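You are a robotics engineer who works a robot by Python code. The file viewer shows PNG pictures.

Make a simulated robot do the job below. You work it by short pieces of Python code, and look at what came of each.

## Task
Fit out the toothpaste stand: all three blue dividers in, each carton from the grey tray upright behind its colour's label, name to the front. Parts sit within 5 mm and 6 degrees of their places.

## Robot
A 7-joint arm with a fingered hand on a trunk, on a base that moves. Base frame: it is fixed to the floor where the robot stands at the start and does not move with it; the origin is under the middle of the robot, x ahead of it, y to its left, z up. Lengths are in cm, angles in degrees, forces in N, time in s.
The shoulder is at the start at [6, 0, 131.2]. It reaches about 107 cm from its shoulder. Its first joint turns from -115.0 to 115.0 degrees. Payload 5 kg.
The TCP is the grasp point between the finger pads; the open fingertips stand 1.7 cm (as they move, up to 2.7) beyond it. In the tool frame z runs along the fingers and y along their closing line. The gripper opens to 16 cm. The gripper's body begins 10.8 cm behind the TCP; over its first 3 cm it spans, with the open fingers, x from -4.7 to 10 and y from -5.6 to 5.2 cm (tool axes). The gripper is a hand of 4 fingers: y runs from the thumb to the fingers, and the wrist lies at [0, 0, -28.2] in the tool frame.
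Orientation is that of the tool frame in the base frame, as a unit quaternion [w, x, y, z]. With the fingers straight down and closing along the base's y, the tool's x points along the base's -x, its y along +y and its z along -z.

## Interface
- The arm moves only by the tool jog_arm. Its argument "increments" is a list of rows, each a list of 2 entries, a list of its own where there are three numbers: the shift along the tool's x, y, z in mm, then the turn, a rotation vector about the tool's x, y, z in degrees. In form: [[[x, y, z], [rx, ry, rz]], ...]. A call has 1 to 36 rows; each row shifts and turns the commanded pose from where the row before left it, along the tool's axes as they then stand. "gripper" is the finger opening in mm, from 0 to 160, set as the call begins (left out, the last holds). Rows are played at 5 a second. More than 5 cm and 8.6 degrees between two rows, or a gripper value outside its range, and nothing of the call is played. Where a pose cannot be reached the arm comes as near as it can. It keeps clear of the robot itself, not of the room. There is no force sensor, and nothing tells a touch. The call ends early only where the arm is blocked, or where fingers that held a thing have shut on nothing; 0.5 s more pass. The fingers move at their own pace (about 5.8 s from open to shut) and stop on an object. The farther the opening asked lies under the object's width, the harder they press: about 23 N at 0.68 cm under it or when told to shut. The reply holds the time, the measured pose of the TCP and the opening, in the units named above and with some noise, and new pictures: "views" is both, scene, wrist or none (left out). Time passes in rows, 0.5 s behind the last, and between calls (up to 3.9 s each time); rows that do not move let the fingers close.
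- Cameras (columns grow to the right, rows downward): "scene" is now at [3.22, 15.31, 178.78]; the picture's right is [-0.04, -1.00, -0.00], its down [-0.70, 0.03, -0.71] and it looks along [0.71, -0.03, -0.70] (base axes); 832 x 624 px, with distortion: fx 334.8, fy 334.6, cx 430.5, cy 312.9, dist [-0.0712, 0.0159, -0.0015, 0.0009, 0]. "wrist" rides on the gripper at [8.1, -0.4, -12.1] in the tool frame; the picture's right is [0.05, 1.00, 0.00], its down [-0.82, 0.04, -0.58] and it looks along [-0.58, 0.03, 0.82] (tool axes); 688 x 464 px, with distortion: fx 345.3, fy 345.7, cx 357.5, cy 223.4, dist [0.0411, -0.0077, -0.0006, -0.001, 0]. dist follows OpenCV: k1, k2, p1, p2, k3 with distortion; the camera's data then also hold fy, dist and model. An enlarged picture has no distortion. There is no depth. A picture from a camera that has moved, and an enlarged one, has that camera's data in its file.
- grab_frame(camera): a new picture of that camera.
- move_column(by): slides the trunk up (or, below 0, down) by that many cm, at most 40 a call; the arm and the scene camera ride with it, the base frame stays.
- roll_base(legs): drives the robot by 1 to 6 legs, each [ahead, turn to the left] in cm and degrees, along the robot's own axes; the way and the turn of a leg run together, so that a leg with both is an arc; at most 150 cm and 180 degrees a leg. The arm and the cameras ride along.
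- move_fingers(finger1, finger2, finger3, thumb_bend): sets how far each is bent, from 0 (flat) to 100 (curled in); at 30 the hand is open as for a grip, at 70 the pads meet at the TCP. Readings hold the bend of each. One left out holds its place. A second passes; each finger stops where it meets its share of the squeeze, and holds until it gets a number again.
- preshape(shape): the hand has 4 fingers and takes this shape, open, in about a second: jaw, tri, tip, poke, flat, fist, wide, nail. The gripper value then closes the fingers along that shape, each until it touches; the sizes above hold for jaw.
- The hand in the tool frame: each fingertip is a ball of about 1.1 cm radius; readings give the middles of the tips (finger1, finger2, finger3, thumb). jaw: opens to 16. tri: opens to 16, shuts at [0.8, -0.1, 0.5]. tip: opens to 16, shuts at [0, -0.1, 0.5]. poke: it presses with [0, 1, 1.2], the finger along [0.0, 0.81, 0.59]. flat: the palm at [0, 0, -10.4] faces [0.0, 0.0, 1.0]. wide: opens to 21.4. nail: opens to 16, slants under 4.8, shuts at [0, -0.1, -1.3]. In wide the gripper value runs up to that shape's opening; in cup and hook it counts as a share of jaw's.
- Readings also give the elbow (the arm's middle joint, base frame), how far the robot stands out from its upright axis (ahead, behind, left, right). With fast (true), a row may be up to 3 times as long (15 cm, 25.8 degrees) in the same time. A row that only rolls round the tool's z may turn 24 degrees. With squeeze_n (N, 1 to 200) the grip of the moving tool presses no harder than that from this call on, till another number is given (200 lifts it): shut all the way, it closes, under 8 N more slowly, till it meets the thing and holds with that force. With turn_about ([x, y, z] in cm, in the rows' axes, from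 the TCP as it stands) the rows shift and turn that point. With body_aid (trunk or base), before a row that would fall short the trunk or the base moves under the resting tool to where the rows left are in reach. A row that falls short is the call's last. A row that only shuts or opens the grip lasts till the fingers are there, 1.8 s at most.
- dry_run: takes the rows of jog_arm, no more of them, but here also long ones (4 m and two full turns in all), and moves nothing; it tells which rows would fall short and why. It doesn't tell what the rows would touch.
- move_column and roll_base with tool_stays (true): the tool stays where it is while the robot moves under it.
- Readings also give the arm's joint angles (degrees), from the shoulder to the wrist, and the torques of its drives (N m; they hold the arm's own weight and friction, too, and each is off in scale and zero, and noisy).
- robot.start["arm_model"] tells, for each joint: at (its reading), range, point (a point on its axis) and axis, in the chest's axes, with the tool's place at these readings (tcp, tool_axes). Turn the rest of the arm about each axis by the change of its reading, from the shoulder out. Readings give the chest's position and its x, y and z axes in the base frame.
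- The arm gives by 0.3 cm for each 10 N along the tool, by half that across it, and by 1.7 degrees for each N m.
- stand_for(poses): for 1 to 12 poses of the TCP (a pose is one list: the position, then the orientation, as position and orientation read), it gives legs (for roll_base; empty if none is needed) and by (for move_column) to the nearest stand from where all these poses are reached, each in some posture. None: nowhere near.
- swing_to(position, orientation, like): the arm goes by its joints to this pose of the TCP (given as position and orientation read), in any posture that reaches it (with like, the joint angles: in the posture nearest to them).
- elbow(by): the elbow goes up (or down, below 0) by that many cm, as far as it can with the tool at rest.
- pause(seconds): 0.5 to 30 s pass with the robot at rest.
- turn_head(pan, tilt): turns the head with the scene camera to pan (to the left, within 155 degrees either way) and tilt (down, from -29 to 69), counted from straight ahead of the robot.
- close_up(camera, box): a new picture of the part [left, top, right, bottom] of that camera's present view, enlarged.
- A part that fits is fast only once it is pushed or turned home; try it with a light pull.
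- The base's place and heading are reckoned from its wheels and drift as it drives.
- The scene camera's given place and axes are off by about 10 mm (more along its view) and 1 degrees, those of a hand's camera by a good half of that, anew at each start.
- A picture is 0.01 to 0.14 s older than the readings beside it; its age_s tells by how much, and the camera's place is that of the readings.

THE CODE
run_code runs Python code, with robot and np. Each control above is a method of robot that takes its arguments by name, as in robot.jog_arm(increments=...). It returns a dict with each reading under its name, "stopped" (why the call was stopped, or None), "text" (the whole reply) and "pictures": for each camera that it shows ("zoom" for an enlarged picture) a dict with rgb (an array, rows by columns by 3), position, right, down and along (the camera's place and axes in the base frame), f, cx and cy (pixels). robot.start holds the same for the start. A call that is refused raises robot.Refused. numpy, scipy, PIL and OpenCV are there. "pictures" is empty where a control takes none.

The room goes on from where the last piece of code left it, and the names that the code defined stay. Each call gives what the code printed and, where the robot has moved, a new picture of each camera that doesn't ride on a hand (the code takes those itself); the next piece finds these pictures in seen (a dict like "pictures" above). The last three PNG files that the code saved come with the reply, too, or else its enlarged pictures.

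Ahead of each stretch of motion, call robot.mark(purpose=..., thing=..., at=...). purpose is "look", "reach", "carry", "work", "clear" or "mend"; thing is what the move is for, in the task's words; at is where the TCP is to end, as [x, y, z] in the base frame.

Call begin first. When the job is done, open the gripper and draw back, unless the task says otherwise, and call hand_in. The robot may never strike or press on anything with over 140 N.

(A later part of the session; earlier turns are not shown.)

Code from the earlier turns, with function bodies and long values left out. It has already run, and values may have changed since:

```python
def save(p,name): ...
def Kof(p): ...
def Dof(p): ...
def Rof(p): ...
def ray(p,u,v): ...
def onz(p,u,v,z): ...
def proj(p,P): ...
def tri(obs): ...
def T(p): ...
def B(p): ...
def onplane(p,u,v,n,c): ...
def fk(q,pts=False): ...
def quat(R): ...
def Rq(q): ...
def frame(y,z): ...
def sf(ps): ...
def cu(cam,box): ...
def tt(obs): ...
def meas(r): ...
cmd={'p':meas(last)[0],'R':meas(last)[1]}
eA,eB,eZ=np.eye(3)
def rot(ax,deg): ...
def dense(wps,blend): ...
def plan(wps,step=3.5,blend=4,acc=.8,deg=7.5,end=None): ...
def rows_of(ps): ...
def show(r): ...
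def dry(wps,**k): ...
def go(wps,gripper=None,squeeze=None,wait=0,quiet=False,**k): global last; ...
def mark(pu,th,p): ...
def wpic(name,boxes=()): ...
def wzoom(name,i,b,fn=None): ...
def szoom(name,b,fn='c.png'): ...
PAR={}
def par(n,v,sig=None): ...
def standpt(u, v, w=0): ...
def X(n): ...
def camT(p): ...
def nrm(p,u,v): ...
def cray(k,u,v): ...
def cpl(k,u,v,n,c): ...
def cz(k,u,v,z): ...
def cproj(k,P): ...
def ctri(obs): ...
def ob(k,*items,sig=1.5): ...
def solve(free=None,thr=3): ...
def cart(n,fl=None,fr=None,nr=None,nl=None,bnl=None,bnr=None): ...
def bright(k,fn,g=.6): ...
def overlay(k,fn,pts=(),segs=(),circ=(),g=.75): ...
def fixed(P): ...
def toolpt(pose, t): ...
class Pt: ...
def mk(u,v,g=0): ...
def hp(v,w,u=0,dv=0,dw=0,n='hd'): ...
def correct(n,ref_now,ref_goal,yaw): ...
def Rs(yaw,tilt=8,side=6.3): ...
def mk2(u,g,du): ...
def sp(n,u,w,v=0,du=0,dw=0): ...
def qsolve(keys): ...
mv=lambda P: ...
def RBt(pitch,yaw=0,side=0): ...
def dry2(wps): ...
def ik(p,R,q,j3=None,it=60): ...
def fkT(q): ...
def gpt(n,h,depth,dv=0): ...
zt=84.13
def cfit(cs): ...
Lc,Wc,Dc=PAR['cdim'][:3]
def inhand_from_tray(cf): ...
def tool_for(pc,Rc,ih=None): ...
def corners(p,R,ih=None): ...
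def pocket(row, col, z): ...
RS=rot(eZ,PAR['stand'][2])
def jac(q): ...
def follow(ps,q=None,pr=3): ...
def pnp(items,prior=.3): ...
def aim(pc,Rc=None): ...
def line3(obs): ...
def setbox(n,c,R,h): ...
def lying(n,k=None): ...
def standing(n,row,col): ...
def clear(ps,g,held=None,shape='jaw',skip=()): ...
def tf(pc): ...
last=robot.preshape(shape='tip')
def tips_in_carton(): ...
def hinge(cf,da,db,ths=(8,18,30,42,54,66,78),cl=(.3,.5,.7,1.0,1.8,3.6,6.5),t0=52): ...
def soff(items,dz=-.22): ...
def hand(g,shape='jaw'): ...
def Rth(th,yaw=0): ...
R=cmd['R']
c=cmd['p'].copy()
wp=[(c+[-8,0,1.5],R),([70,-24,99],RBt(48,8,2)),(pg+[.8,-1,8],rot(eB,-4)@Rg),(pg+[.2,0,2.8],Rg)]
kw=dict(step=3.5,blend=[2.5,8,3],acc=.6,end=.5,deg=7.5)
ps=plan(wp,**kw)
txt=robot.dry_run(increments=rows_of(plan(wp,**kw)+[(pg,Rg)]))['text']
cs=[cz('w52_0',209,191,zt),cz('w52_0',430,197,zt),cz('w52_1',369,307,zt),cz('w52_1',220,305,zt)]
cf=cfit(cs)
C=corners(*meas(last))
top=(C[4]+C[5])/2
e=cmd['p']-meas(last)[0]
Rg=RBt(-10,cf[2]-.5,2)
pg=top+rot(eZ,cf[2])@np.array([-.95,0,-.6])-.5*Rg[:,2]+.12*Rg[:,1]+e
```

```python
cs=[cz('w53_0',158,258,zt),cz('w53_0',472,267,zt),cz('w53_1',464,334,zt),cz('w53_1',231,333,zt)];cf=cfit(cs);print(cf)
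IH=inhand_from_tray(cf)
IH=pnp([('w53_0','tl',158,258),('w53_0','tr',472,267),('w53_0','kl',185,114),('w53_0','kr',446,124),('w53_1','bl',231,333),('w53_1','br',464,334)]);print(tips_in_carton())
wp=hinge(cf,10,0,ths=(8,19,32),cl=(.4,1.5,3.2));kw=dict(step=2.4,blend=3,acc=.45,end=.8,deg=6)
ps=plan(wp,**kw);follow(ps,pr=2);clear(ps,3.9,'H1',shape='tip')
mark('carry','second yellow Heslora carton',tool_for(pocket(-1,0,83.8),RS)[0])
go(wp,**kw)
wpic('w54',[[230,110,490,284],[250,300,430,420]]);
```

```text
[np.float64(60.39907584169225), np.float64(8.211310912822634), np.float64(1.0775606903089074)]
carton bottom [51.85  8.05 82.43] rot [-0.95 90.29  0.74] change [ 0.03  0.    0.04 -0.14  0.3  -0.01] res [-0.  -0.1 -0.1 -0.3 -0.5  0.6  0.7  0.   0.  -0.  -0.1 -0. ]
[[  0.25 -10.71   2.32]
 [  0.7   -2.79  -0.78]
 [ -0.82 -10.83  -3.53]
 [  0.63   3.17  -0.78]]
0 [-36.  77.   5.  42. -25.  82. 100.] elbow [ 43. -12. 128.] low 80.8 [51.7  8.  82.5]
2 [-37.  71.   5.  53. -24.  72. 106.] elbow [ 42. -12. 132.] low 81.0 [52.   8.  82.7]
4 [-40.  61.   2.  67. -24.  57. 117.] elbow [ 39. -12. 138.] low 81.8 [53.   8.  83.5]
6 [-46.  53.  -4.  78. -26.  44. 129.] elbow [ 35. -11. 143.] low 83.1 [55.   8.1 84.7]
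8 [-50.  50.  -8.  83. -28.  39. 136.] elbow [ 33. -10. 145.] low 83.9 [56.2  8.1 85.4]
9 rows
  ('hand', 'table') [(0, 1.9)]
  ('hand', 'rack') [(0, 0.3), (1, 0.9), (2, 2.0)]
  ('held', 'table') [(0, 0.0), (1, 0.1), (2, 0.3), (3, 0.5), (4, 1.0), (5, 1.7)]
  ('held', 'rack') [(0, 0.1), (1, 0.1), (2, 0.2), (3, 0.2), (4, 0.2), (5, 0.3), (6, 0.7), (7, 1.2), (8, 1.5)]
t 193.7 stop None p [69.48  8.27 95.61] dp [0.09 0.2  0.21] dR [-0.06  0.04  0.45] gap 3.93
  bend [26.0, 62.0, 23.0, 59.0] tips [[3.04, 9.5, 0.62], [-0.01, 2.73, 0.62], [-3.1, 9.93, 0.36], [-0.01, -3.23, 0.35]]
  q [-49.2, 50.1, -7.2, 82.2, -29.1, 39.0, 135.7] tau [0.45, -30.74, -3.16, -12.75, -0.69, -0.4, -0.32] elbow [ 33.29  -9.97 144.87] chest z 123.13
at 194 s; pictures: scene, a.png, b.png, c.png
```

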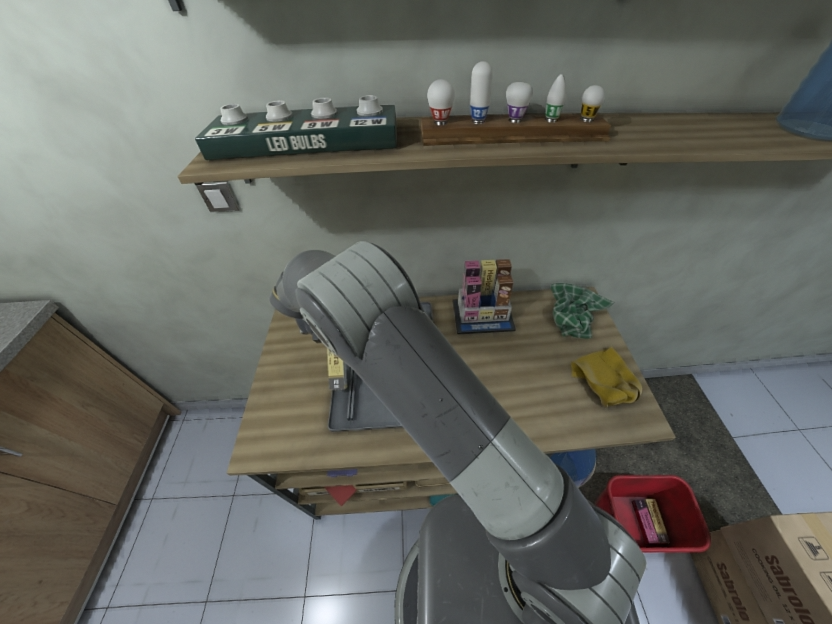

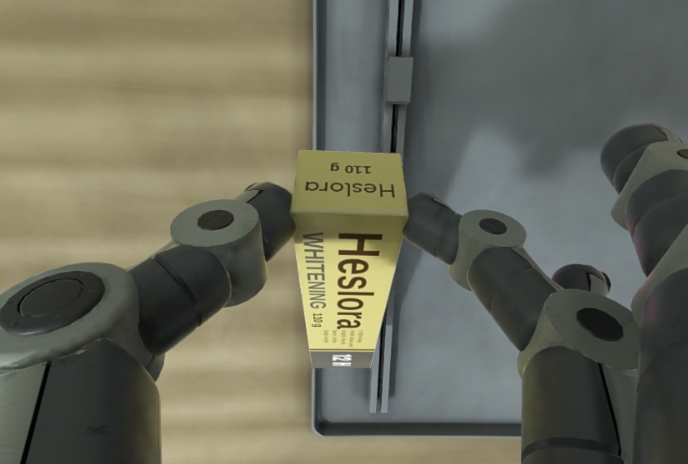

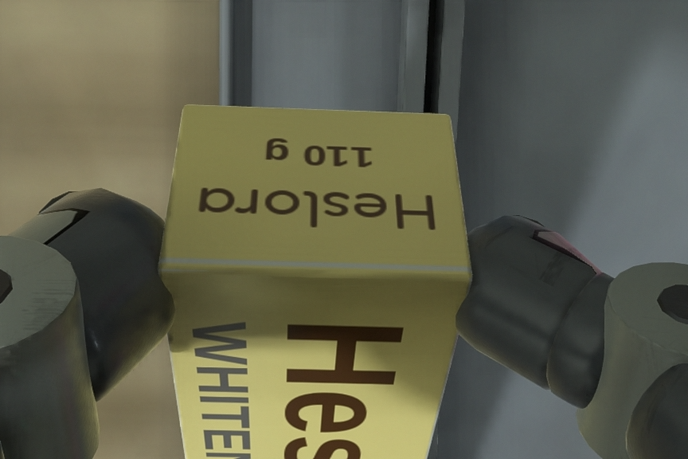

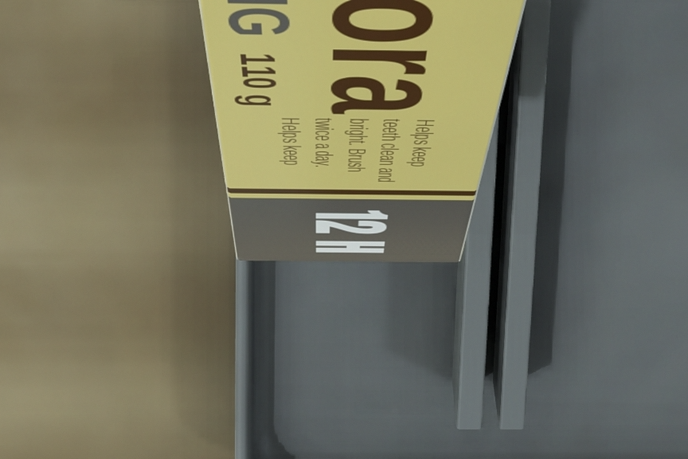

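```python
IH=pnp([('w54_0','tl',159,268),('w54_0','tr',473,276),('w54_0','kl',184,103),('w54_0','kr',451,114),('w54_1','bl',237,260),('w54_1','br',461,262)],prior=.05);print(tips_in_carton());print(corners(*meas(last))[:4])
c=cmd['p'].copy();bias=np.array([-.35,-.2,-.2])
wp=[(c+[.3,-2.5,4],Rth(41,6)),([70,-24,101.5],Rth(54,9)),tf(pocket(-1,0,92.5)+[-9,1.5,0]),tf(pocket(-1,0,92.8)+[-5,0,0])]
kw=dict(step=2.8,blend=[3,8,2],acc=.4,end=.4,deg=6)
ps=plan(wp,**kw);follow(ps,pr=2);clear(ps,3.9,'H1',shape='tip');dry(wp,**kw)
```

```text
carton bottom [57.28  8.31 84.64] rot [-0.24 53.23  0.48] change [ 0.96  0.13 -0.94  0.12 -4.84 -0.03] res [-0.8 -1.2  0.9 -0.5 -0.6  1.5  0.6  0.8 -0.2 -0.1  0.2 -0.3]
[[  1.31  -9.65   2.08]
 [  0.76  -2.89  -0.95]
 [ -0.5  -10.09  -3.8 ]
 [  0.69   3.07  -0.96]]
[[56.22 10.47 86.03]
 [56.26  6.13 86.03]
 [58.3  10.49 83.25]
 [58.34  6.15 83.25]]
0 [-49.  49.  -8.  83. -29.  38. 136.] elbow [ 33. -10. 145.] low 83.3 [57.3  7.9 84.7]
2 [-49.  46.  -8.  87. -30.  35. 136.] elbow [ 32. -11. 147.] low 84.6 [57.8  6.4 85.9]
4 [-49.  42.  -9.  94. -31.  29. 136.] elbow [ 31. -13. 149.] low 86.1 [58.5  3.  87.4]
6 [-48.  38. -12. 102. -32.  20. 138.] elbow [ 30. -15. 151.] low 86.2 [59.1 -2.1 87.5]
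8 [-47.  35. -17. 110. -33.  11. 141.] elbow [ 29. -16. 153.] low 86.2 [59.7 -7.5 87.4]
10 [-47.  32. -22. 116. -34.   2. 142.] elbow [ 29. -18. 154.] low 86.2 [ 60.3 -12.9  87.4]
12 [-45.  31. -27. 121. -33.  -7. 142.] elbow [ 29. -19. 155.] low 86.3 [ 60.9 -18.4  87.4]
14 [-47.  31. -36. 126. -28. -19. 141.] elbow [ 28. -19. 155.] low 86.6 [ 62.4 -23.6  87.6]
16 [-49.  34. -44. 131. -15. -35. 138.] elbow [ 29. -18. 154.] low 87.4 [ 65.3 -28.3  88.2]
18 [-47.  38. -47. 135.  -0. -54. 137.] elbow [ 31. -17. 152.] low 89.1 [ 69.4 -32.3  89.6]
20 [-42.  42. -45. 136.  13. -71. 140.] elbow [ 34. -18. 150.] low 91.3 [ 73.4 -36.   91.4]
22 [-38.  45. -44. 132.  15. -76. 142.] elbow [ 36. -18. 149.] low 92.4 [ 76.8 -38.2  92.4]
24 [-37.  46. -44. 129.  14. -74. 143.] elbow [ 37. -19. 148.] low 92.6 [ 78.6 -38.9  92.6]
25 [-37.  46. -44. 129.  13. -73. 143.] elbow [ 37. -19. 148.] low 92.6 [ 79.  -39.   92.6]
26 rows
  ('held', 'rack') [(0, 0.8), (1, 1.4)]
  ('held', 'T2') [(25, 1.9)]
  ('held', 'F1') [(25, 1.8)]
26 rows; every row is in reach
fingertips at the last pose, as now bent (base frame): [[91.7, -11.7, 111.8], [88.6, -5.8, 108.8], [90.3, -12.8, 106.1], [86.1, -0.2, 108.8]]
at 194 s; pictures: scene
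```

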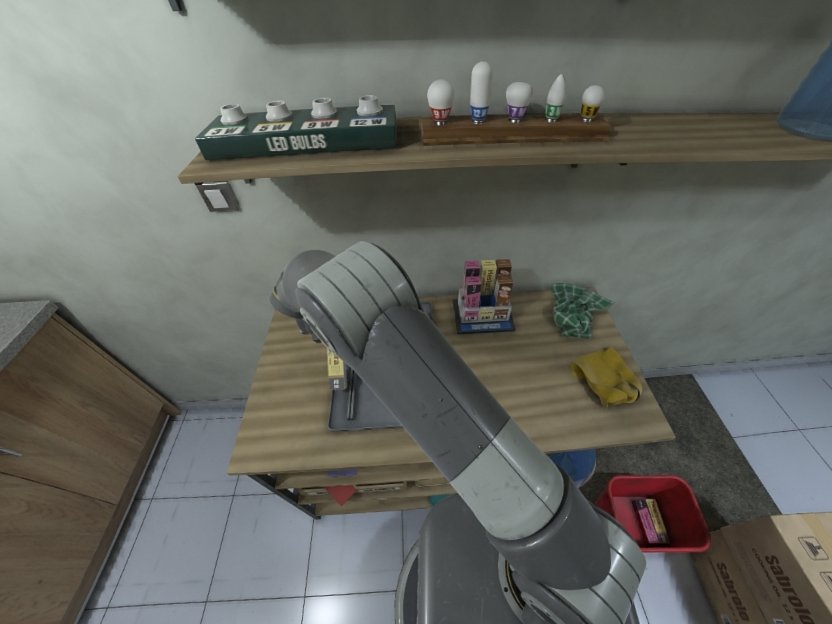

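```python
go(wp,**kw)
wpic('w55',[[230,110,490,284],[200,250,500,450]]);
```

```text
t 199.4 stop None p [ 77.94 -39.06 108.98] dp [0.44 0.06 0.04] dR [0.08 0.26 0.31] gap 3.93
  bend [26.0, 62.0, 23.0, 59.0] tips [[3.04, 9.5, 0.62], [-0.01, 2.73, 0.62], [-3.1, 9.93, 0.36], [-0.01, -3.23, 0.35]]
  q [-35.1, 45.3, -42.9, 127.9, 12.6, -72.3, 141.3] tau [-0.17, -22.97, -8.85, -7.14, 0.89, -1.14, -0.34] elbow [ 36.82 -19.56 148.2 ] chest z 123.18
at 199 s; pictures: scene, a.png, b.png, c.png
```

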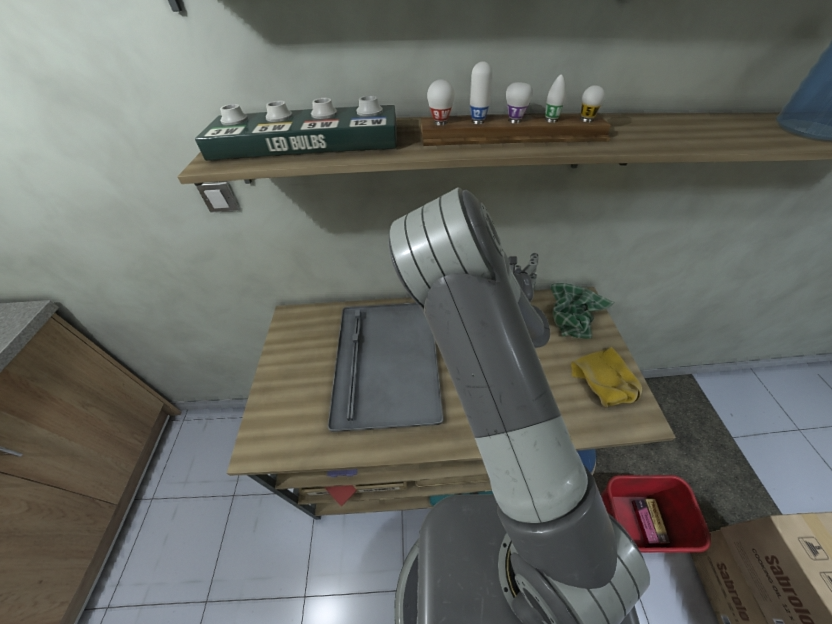

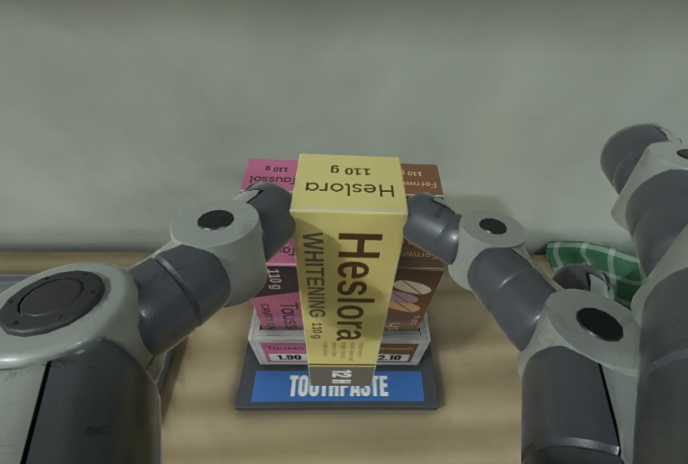

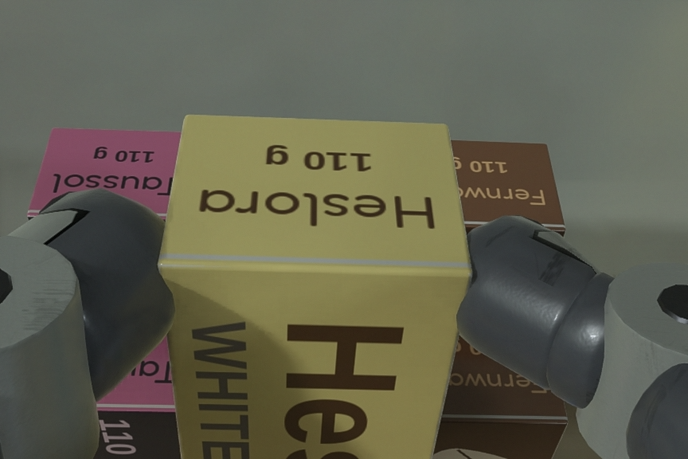

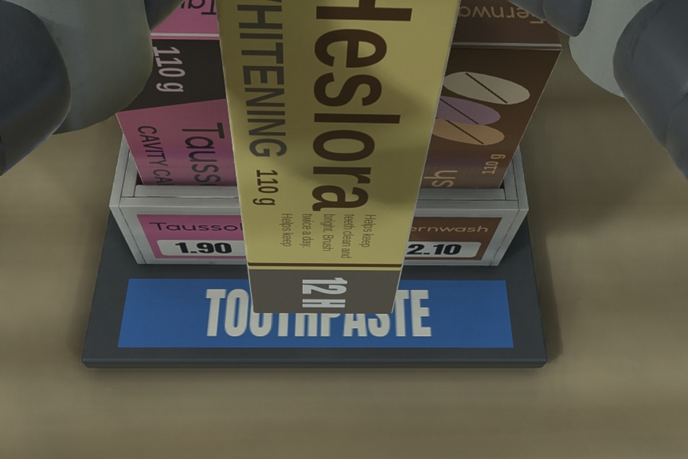

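```python
IH=pnp([('w55_0','tl',159,263),('w55_0','tr',472,269),('w55_0','kl',185,114),('w55_0','kr',448,124),('w55_1','bl',253,313),('w55_1','br',392,314)],prior=.05);print(tips_in_carton())
off=soff([('w55_1','FL',109,206),('w55_1','FR',528,210),('w55_1','iFL',136,185),('w55_1','iFR',504,188)]);off[2]=0
g0=aim(pocket(-1,0,92.6)+off+[-4.2,0,0]);g1=aim(pocket(-1,0,92.2)+off+[-.05,0,0]);g2=aim(pocket(-1,0,91.25)+off+[0,0,0])
kw=dict(step=1.2,acc=.4,end=.25,blend=[.8,.8],deg=3)
go([g0,g1,g2],**kw)
wpic('w56',[[230,110,490,284],[250,320,430,440]]);
```

```text
carton bottom [ 77.99 -38.76  92.36] rot [ 0.11  4.73 -0.28] change [-1.36  0.14 -0.28  0.05  4.47  0.09] res [-0.4 -1.3  0.8  0.3 -0.6  1.   0.   0.4 -0.1 -0.   0.3 -0.4]
[[  1.13  -9.78   2.38]
 [  0.83  -3.02  -0.69]
 [ -0.21 -10.22  -3.62]
 [  0.77   2.94  -0.7 ]]
stand seen off by [[-0.18, 0.12], [-0.2, 0.09], [-0.21, 0.13], [-0.18, 0.04]]
t 201.4 stop None p [ 82.66 -38.68 107.89] dp [0.39 0.34 0.12] dR [0.35 0.09 0.21] gap 3.93
  bend [26.0, 62.0, 23.0, 59.0] tips [[3.04, 9.5, 0.62], [-0.01, 2.73, 0.62], [-3.1, 9.93, 0.36], [-0.01, -3.23, 0.35]]
  q [-32.1, 52.4, -39.5, 119.4, 19.3, -75.4, 142.0] tau [0.2, -25.08, -9.7, -8.63, 0.94, -1.36, -0.37] elbow [ 39.97 -19.66 144.21] chest z 123.2
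at 201 s; pictures: scene, a.png, b.png, c.png
```

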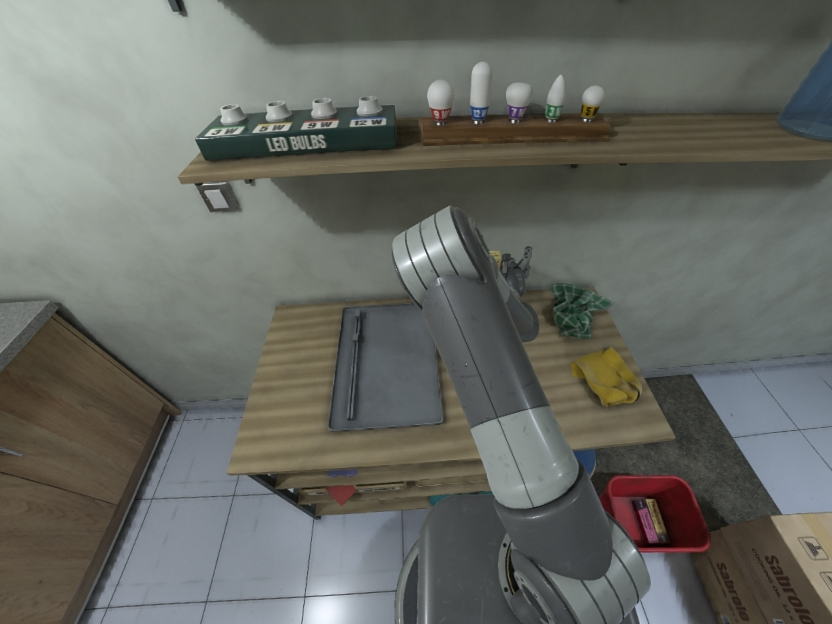

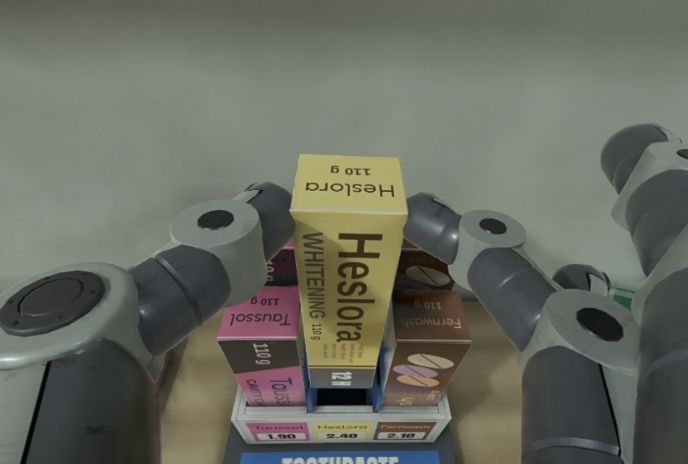

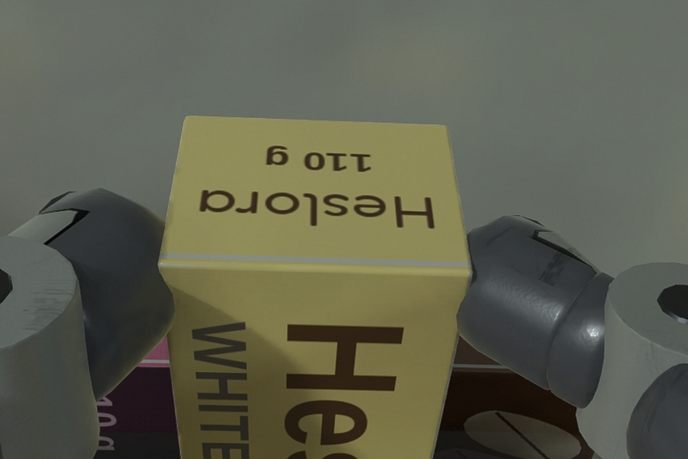

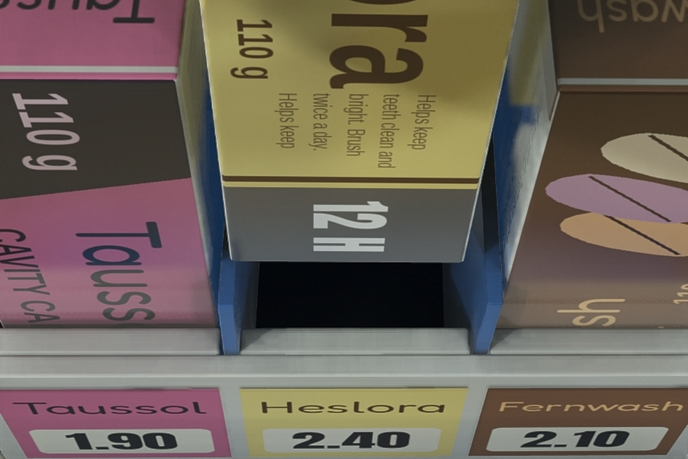

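```python
IH=pnp([('w56_0','tl',159,262),('w56_0','tr',472,268),('w56_0','kl',186,116),('w56_0','kr',447,125),('w56_1','bl',231,262),('w56_1','br',464,262)],prior=.05)
C=corners(*meas(last));print(C[:4])
li,ri,fw=cz('w56_1',232,285,90.8),cz('w56_1',486,285,90.8),cz('w56_1',355,328,88.11);print('left div inner',li,'right div inner',ri,'front wall inner',fw)
tg=np.array([fw[0]+1.96,(li[1]+ri[1])/2-.01,0]);print(tg,C[:4].mean(0));assert np.abs(tg-C[:4].mean(0))[:2].max()<.6
z0=C[:4,2].mean()
go([aim(tg+[-.03,0,z0-.1]),aim(tg+[-.03,0,88.55])],step=.6,acc=.15,end=.2,blend=.1)
wpic('w57',[[250,320,430,440]]);
```

```text
carton bottom [ 84.08 -38.52  91.36] rot [ 0.21  0.47 -0.19] change [-0.06 -0.19  0.02 -0.08  0.64  0.2 ] res [-0.  -1.2  0.6  0.3 -1.   0.7  0.2  0.6  0.1 -0.2  0.1 -0. ]
[[ 82.35 -36.35  91.38]
 [ 82.34 -40.69  91.36]
 [ 85.82 -36.36  91.35]
 [ 85.81 -40.7   91.33]]
left div inner [ 82.14 -36.35  90.8 ] right div inner [ 82.12 -41.13  90.8 ] front wall inner [ 82.2  -38.71  88.11]
[ 84.16 -38.75   0.  ] [ 84.08 -38.52  91.36]
t 203.2 stop None p [ 82.65 -38.98 105.08] dp [0.46 0.22 0.13] dR [0.46 0.16 0.3 ] gap 3.93
  bend [26.0, 62.0, 23.0, 59.0] tips [[3.04, 9.5, 0.62], [-0.01, 2.73, 0.62], [-3.1, 9.93, 0.36], [-0.01, -3.23, 0.35]]
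  q [-30.7, 56.5, -37.7, 118.1, 22.9, -79.2, 143.2] tau [-0.28, -25.64, -10.06, -7.61, 0.97, -1.29, -0.4] elbow [ 41.62 -19.59 141.9 ] chest z 123.32
at 203 s; pictures: scene, a.png, b.png
```

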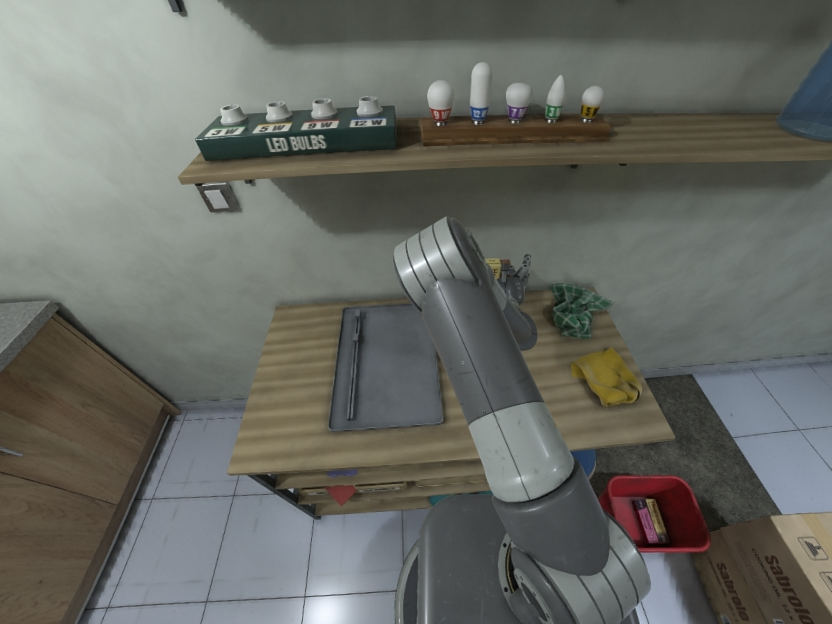

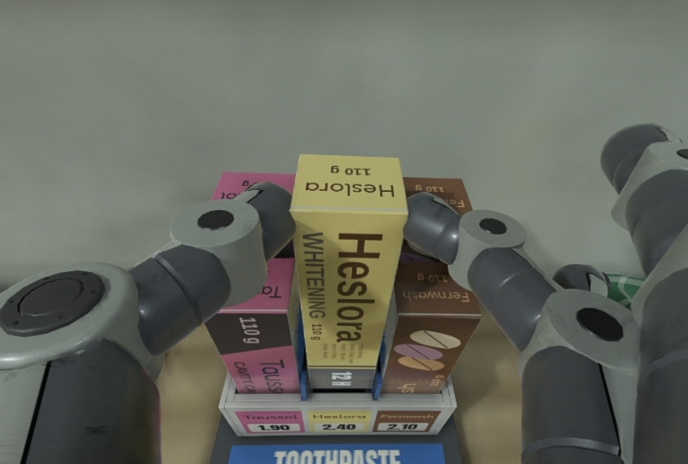

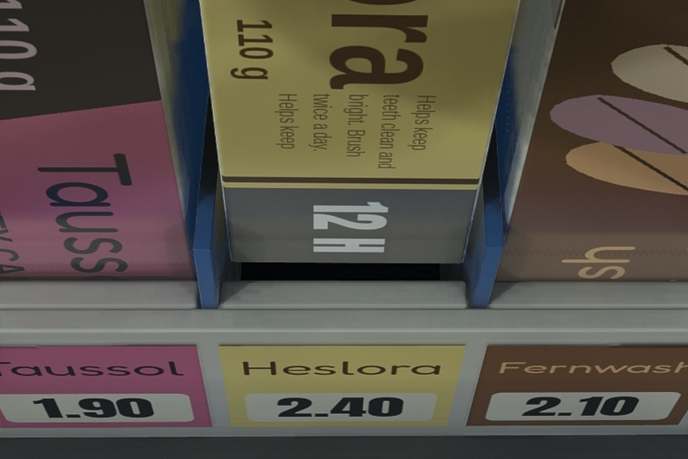

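```python
c=cmd['p'].copy();R=cmd['R']
go([(c+[.07,0,-.3],R),(c+[.05,0,-4.95],R)],step=.7,acc=.2,end=.15,blend=.2)
wpic('w58',[[120,60,590,440]]);
```

```text
t 205.8 stop None p [ 82.57 -39.04 100.  ] dp [ 0.33  0.16 -0.  ] dR [0.46 0.16 0.3 ] gap 3.81
  bend [26.0, 61.0, 25.0, 60.0] tips [[3.04, 9.5, 0.62], [0.02, 2.89, 0.58], [-3.07, 9.7, 0.38], [-0.02, -3.18, 0.39]]
  q [-28.4, 63.0, -34.3, 114.9, 27.7, -83.1, 143.7] tau [-0.48, -26.89, -10.5, -6.76, 0.86, -1.22, -0.31] elbow [ 43.92 -19.83 138.1 ] chest z 123.32
at 206 s; pictures: scene, a.png, b.png
```

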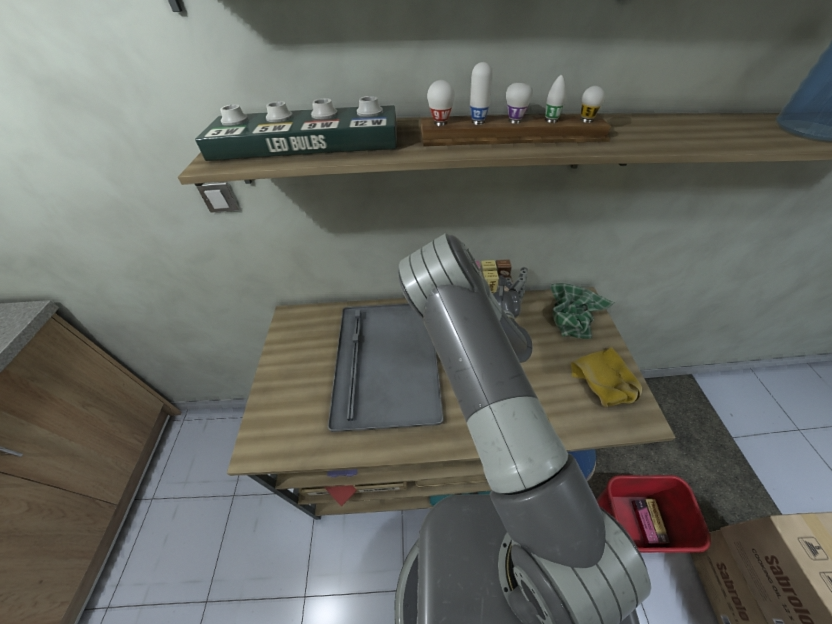

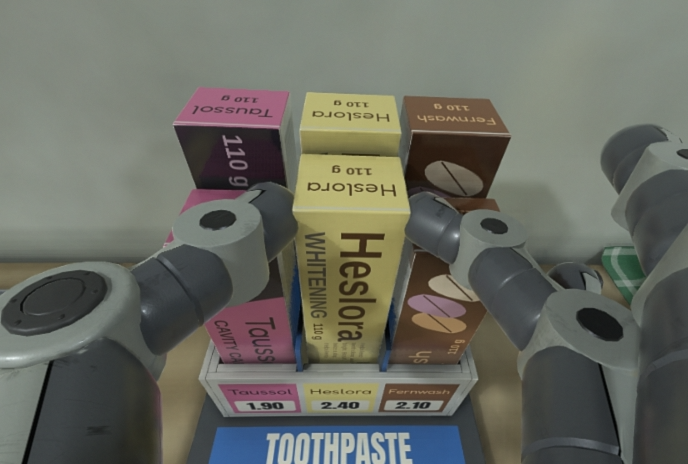

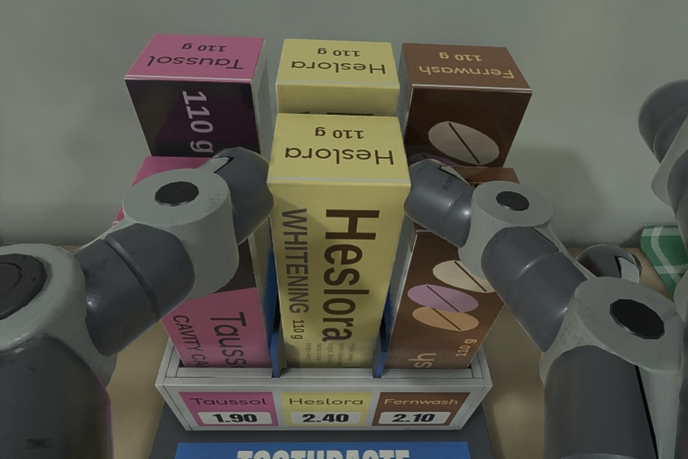

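```python
c=cmd['p'].copy();R=cmd['R']
end=np.array([66,-27,104.]);Re=RBt(55,0,0)
mark('clear','second yellow Heslora carton',end)
go([],gripper=52,wait=3);standing('H1',-1,0)
wpic('w59',[[120,60,590,440]]);
kw=dict(step=3,blend=[1.2,4],acc=.6,end=.6,deg=6)
for end,Re in [([66,-27,104.],RBt(55,0,0)),([66,-50,104],RBt(60,10,0)),([64,-56,104],RBt(60,0,0))]:
    wp=[(c+[-.2,0,2],R),(c+[-7,0,3],R),(end,Re)];ps=plan(wp,**kw);follow(ps,pr=50);clear(ps,8,shape='tip')
```

```text
t 207.7 stop None p [ 82.69 -38.97 100.07] dp [0.44 0.22 0.07] dR [0.46 0.16 0.3 ] gap 5.24
  bend [5.0, 57.0, 2.0, 57.0] tips [[3.04, 12.02, -0.98], [-0.05, 3.7, 0.72], [-3.04, 12.6, -1.53], [0.03, -3.83, 0.38]]
  q [-28.4, 63.0, -34.4, 114.9, 27.7, -83.2, 143.7] tau [0.29, -25.82, -9.05, -6.42, 0.76, -1.1, -0.49] elbow [ 43.92 -19.83 138.1 ] chest z 123.32
0 [-29.  62. -35. 116.  28. -83. 143.] elbow [ 44. -20. 138.] low 84.0 [ 83.8 -39.2  84.1]
11 [-54.  31. -42. 141.   8. -45. 128.] elbow [ 27. -17. 155.] low 87.6 [ 60.3 -26.7  88.4]
12 rows
  ('hand', 'T2') [(0, 0.5), (1, 1.6)]
  ('hand', 'F1') [(0, 0.7), (1, 1.8)]
  ('hand', 'H1') [(0, 1.8)]
0 [-29.  62. -35. 116.  28. -83. 143.] elbow [ 44. -20. 138.] low 84.0 [ 83.8 -39.2  84. ]
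11 [-20.  49. -56. 132. -21. -92. 158.] elbow [ 41. -27. 147.] low 87.3 [ 61.7 -50.5  88. ]
12 rows
  ('hand', 'T2') [(0, 0.5), (1, 1.5)]
  ('hand', 'F1') [(0, 0.7), (1, 1.7)]
  ('hand', 'H1') [(0, 1.8)]
0 [-29.  62. -35. 116.  28. -83. 143.] elbow [ 44. -20. 138.] low 84.0 [ 83.8 -39.2  84. ]
13 [-17.  50. -57. 134. -18. -89. 159.] elbow [ 41. -29. 147.] low 87.3 [ 59.6 -55.7  88. ]
14 rows
  ('hand', 'T2') [(0, 0.5), (1, 1.5)]
  ('hand', 'F1') [(0, 0.7), (1, 1.7)]
  ('hand', 'H1') [(0, 1.8)]
at 208 s; pictures: scene, a.png, b.png
```

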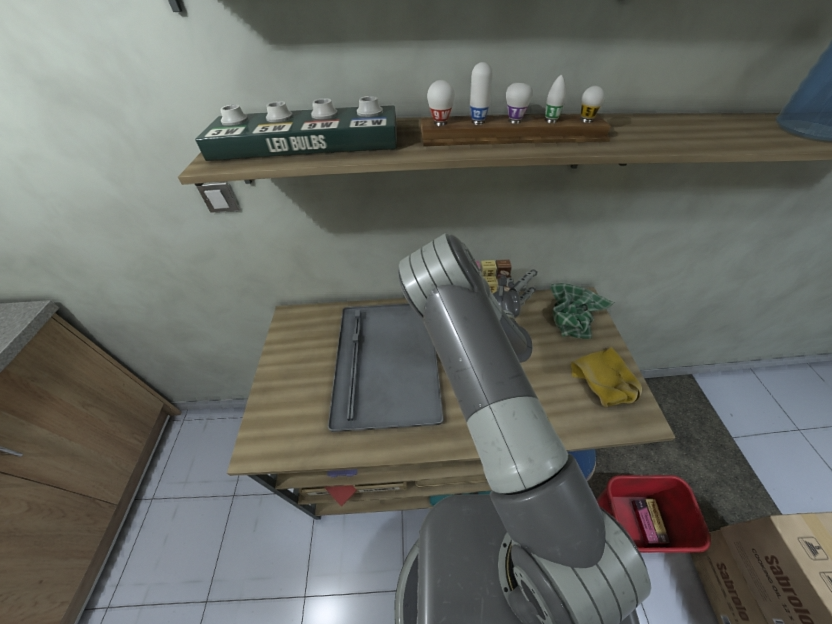

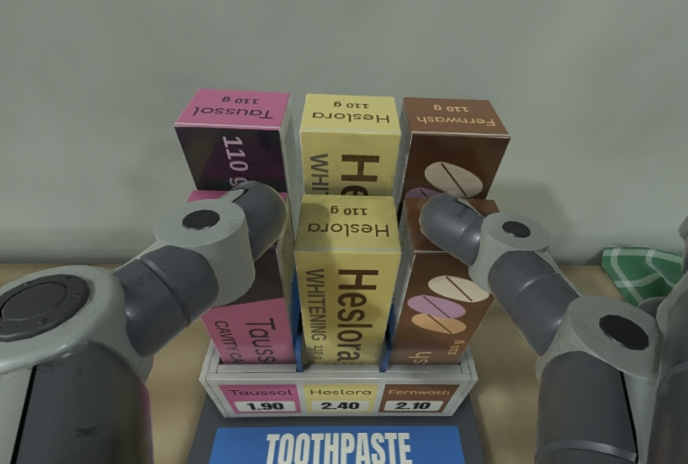

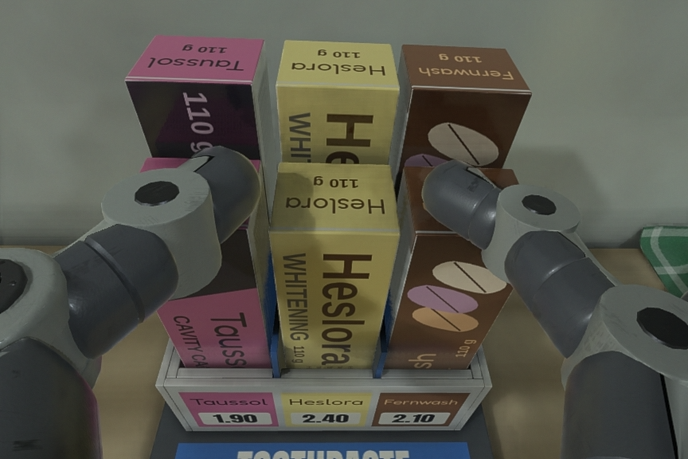

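```python
end=np.array([68,-39,104.]);Re=RBt(72,0,0)
mark('clear','toothpaste stand',end)
wp=[(c+[-.2,0,2],R),(c+[-7,0,3],R),(end,Re)];ps=plan(wp,**kw);follow(ps,pr=50);clear(ps,14,shape='tip')
go(wp,gripper=160,squeeze=200,**kw)
wpic('w60',[[215,20,495,260]]);szoom('s60',[200,40,660,460]);
```

```text
0 [-29.  62. -35. 116.  28. -83. 143.] elbow [ 44. -20. 138.] low 84.0 [ 83.8 -39.2  84. ]
9 [-33.  47. -40. 141.  17. -90. 146.] elbow [ 38. -20. 147.] low 87.1 [ 67.1 -38.7  87.4]
10 rows
  ('hand', 'T2') [(0, 0.5), (1, 1.5)]
  ('hand', 'F1') [(0, 1.0), (1, 1.9)]
t 210.2 stop None p [ 68.45 -38.8  104.12] dp [0.45 0.2  0.12] dR [-0.04 -0.18  0.24] gap 15.95
  bend [2.0, 30.0, 2.0, 29.0] tips [[3.04, 12.53, -1.53], [0.07, 8.93, 0.62], [-2.98, 12.4, -1.53], [-0.02, -9.17, 0.52]]
  q [-32.4, 47.0, -40.1, 140.8, 16.4, -89.6, 145.5] tau [0.51, -19.13, -6.73, -4.88, 0.88, -1.06, -0.38] elbow [ 38.3  -20.4  147.38] chest z 123.32
at 210 s; pictures: scene, a.png, b.png, c.png
```

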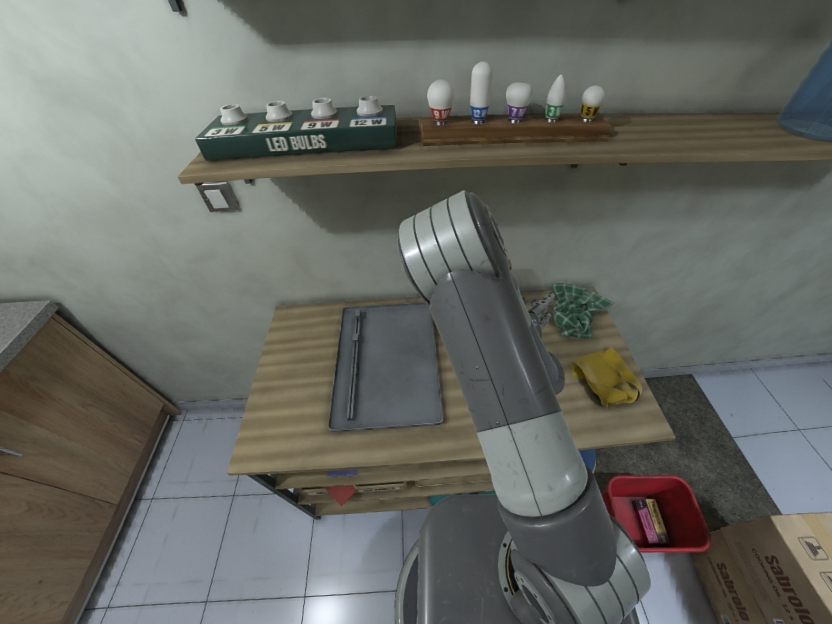

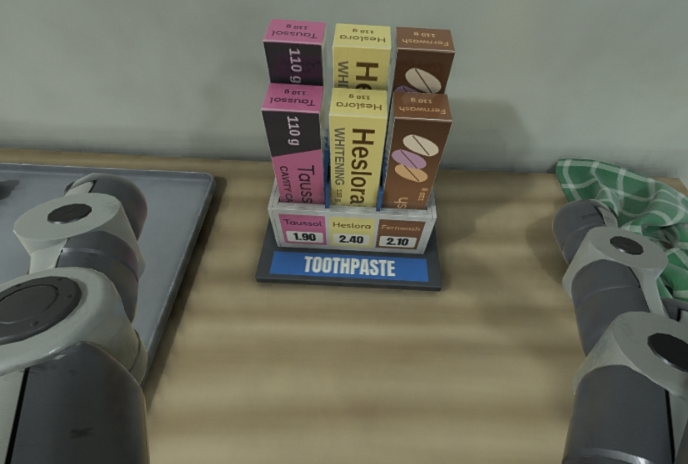

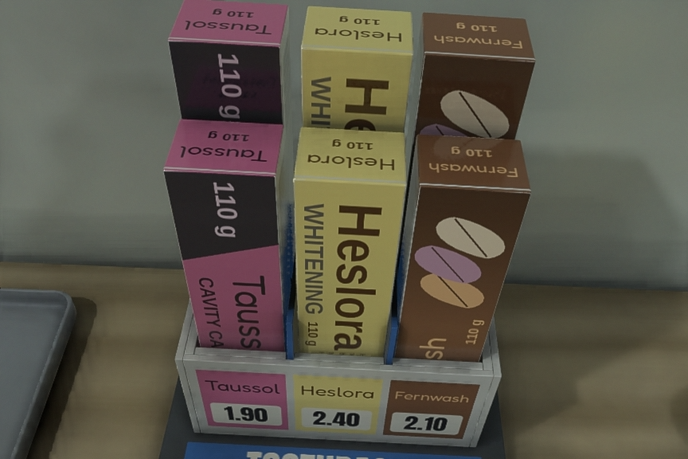

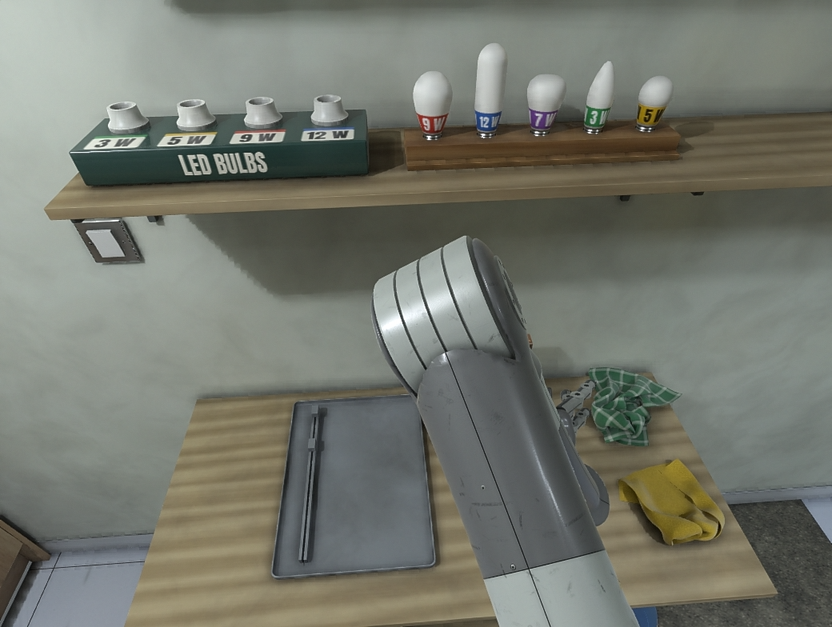

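```python
off=soff([('w60_0','FL',175,361),('w60_0','FR',502,376),('w60_0','iFL',194,348),('w60_0','iFR',484,361)]);off[2]=0
for n,row,col,a,b in [('back pink',1,1,(168,39),(281,45)),('back yellow',1,0,(300,47),(413,54)),('back brown',1,-1,(423,54),(536,61)),('front pink',-1,1,(163,169),(277,175)),('front yellow',-1,0,(292,179),(406,185)),('front brown',-1,-1,(417,185),(531,193))]:
    z=(84.55 if row>0 else 81.66)+Lc-.22;L_,R_=cz('w60_0',*a,z),cz('w60_0',*b,z);d=L_-R_
    print(n,'top off (mm)',((L_+R_)/2+[Dc/2,0,0]-pocket(row,col,z)-off)[:2]*10,'yaw',round(np.degrees(np.arctan2(-d[0],d[1]))-PAR['stand'][2],1),'width',round(np.linalg.norm(d),2))
```

```text
stand seen off by [[-0.12, 0.04], [0.01, -0.07], [-0.1, 0.15], [0.05, -0.14]]
back pink top off (mm) [1.38 1.64] yaw 0.6 width 4.44
back yellow top off (mm) [ 0.69 -0.61] yaw -0.5 width 4.46
back brown top off (mm) [0.8  0.53] yaw -0.5 width 4.48
front pink top off (mm) [-0.11  0.2 ] yaw 0.3 width 4.43
front yellow top off (mm) [-1.89 -0.36] yaw 0.3 width 4.44
front brown top off (mm) [-1.92  0.72] yaw -1.4 width 4.45
at 210 s; pictures: none, as the robot has not moved
```

Request:
hand_in()

```text
Handed in.
```

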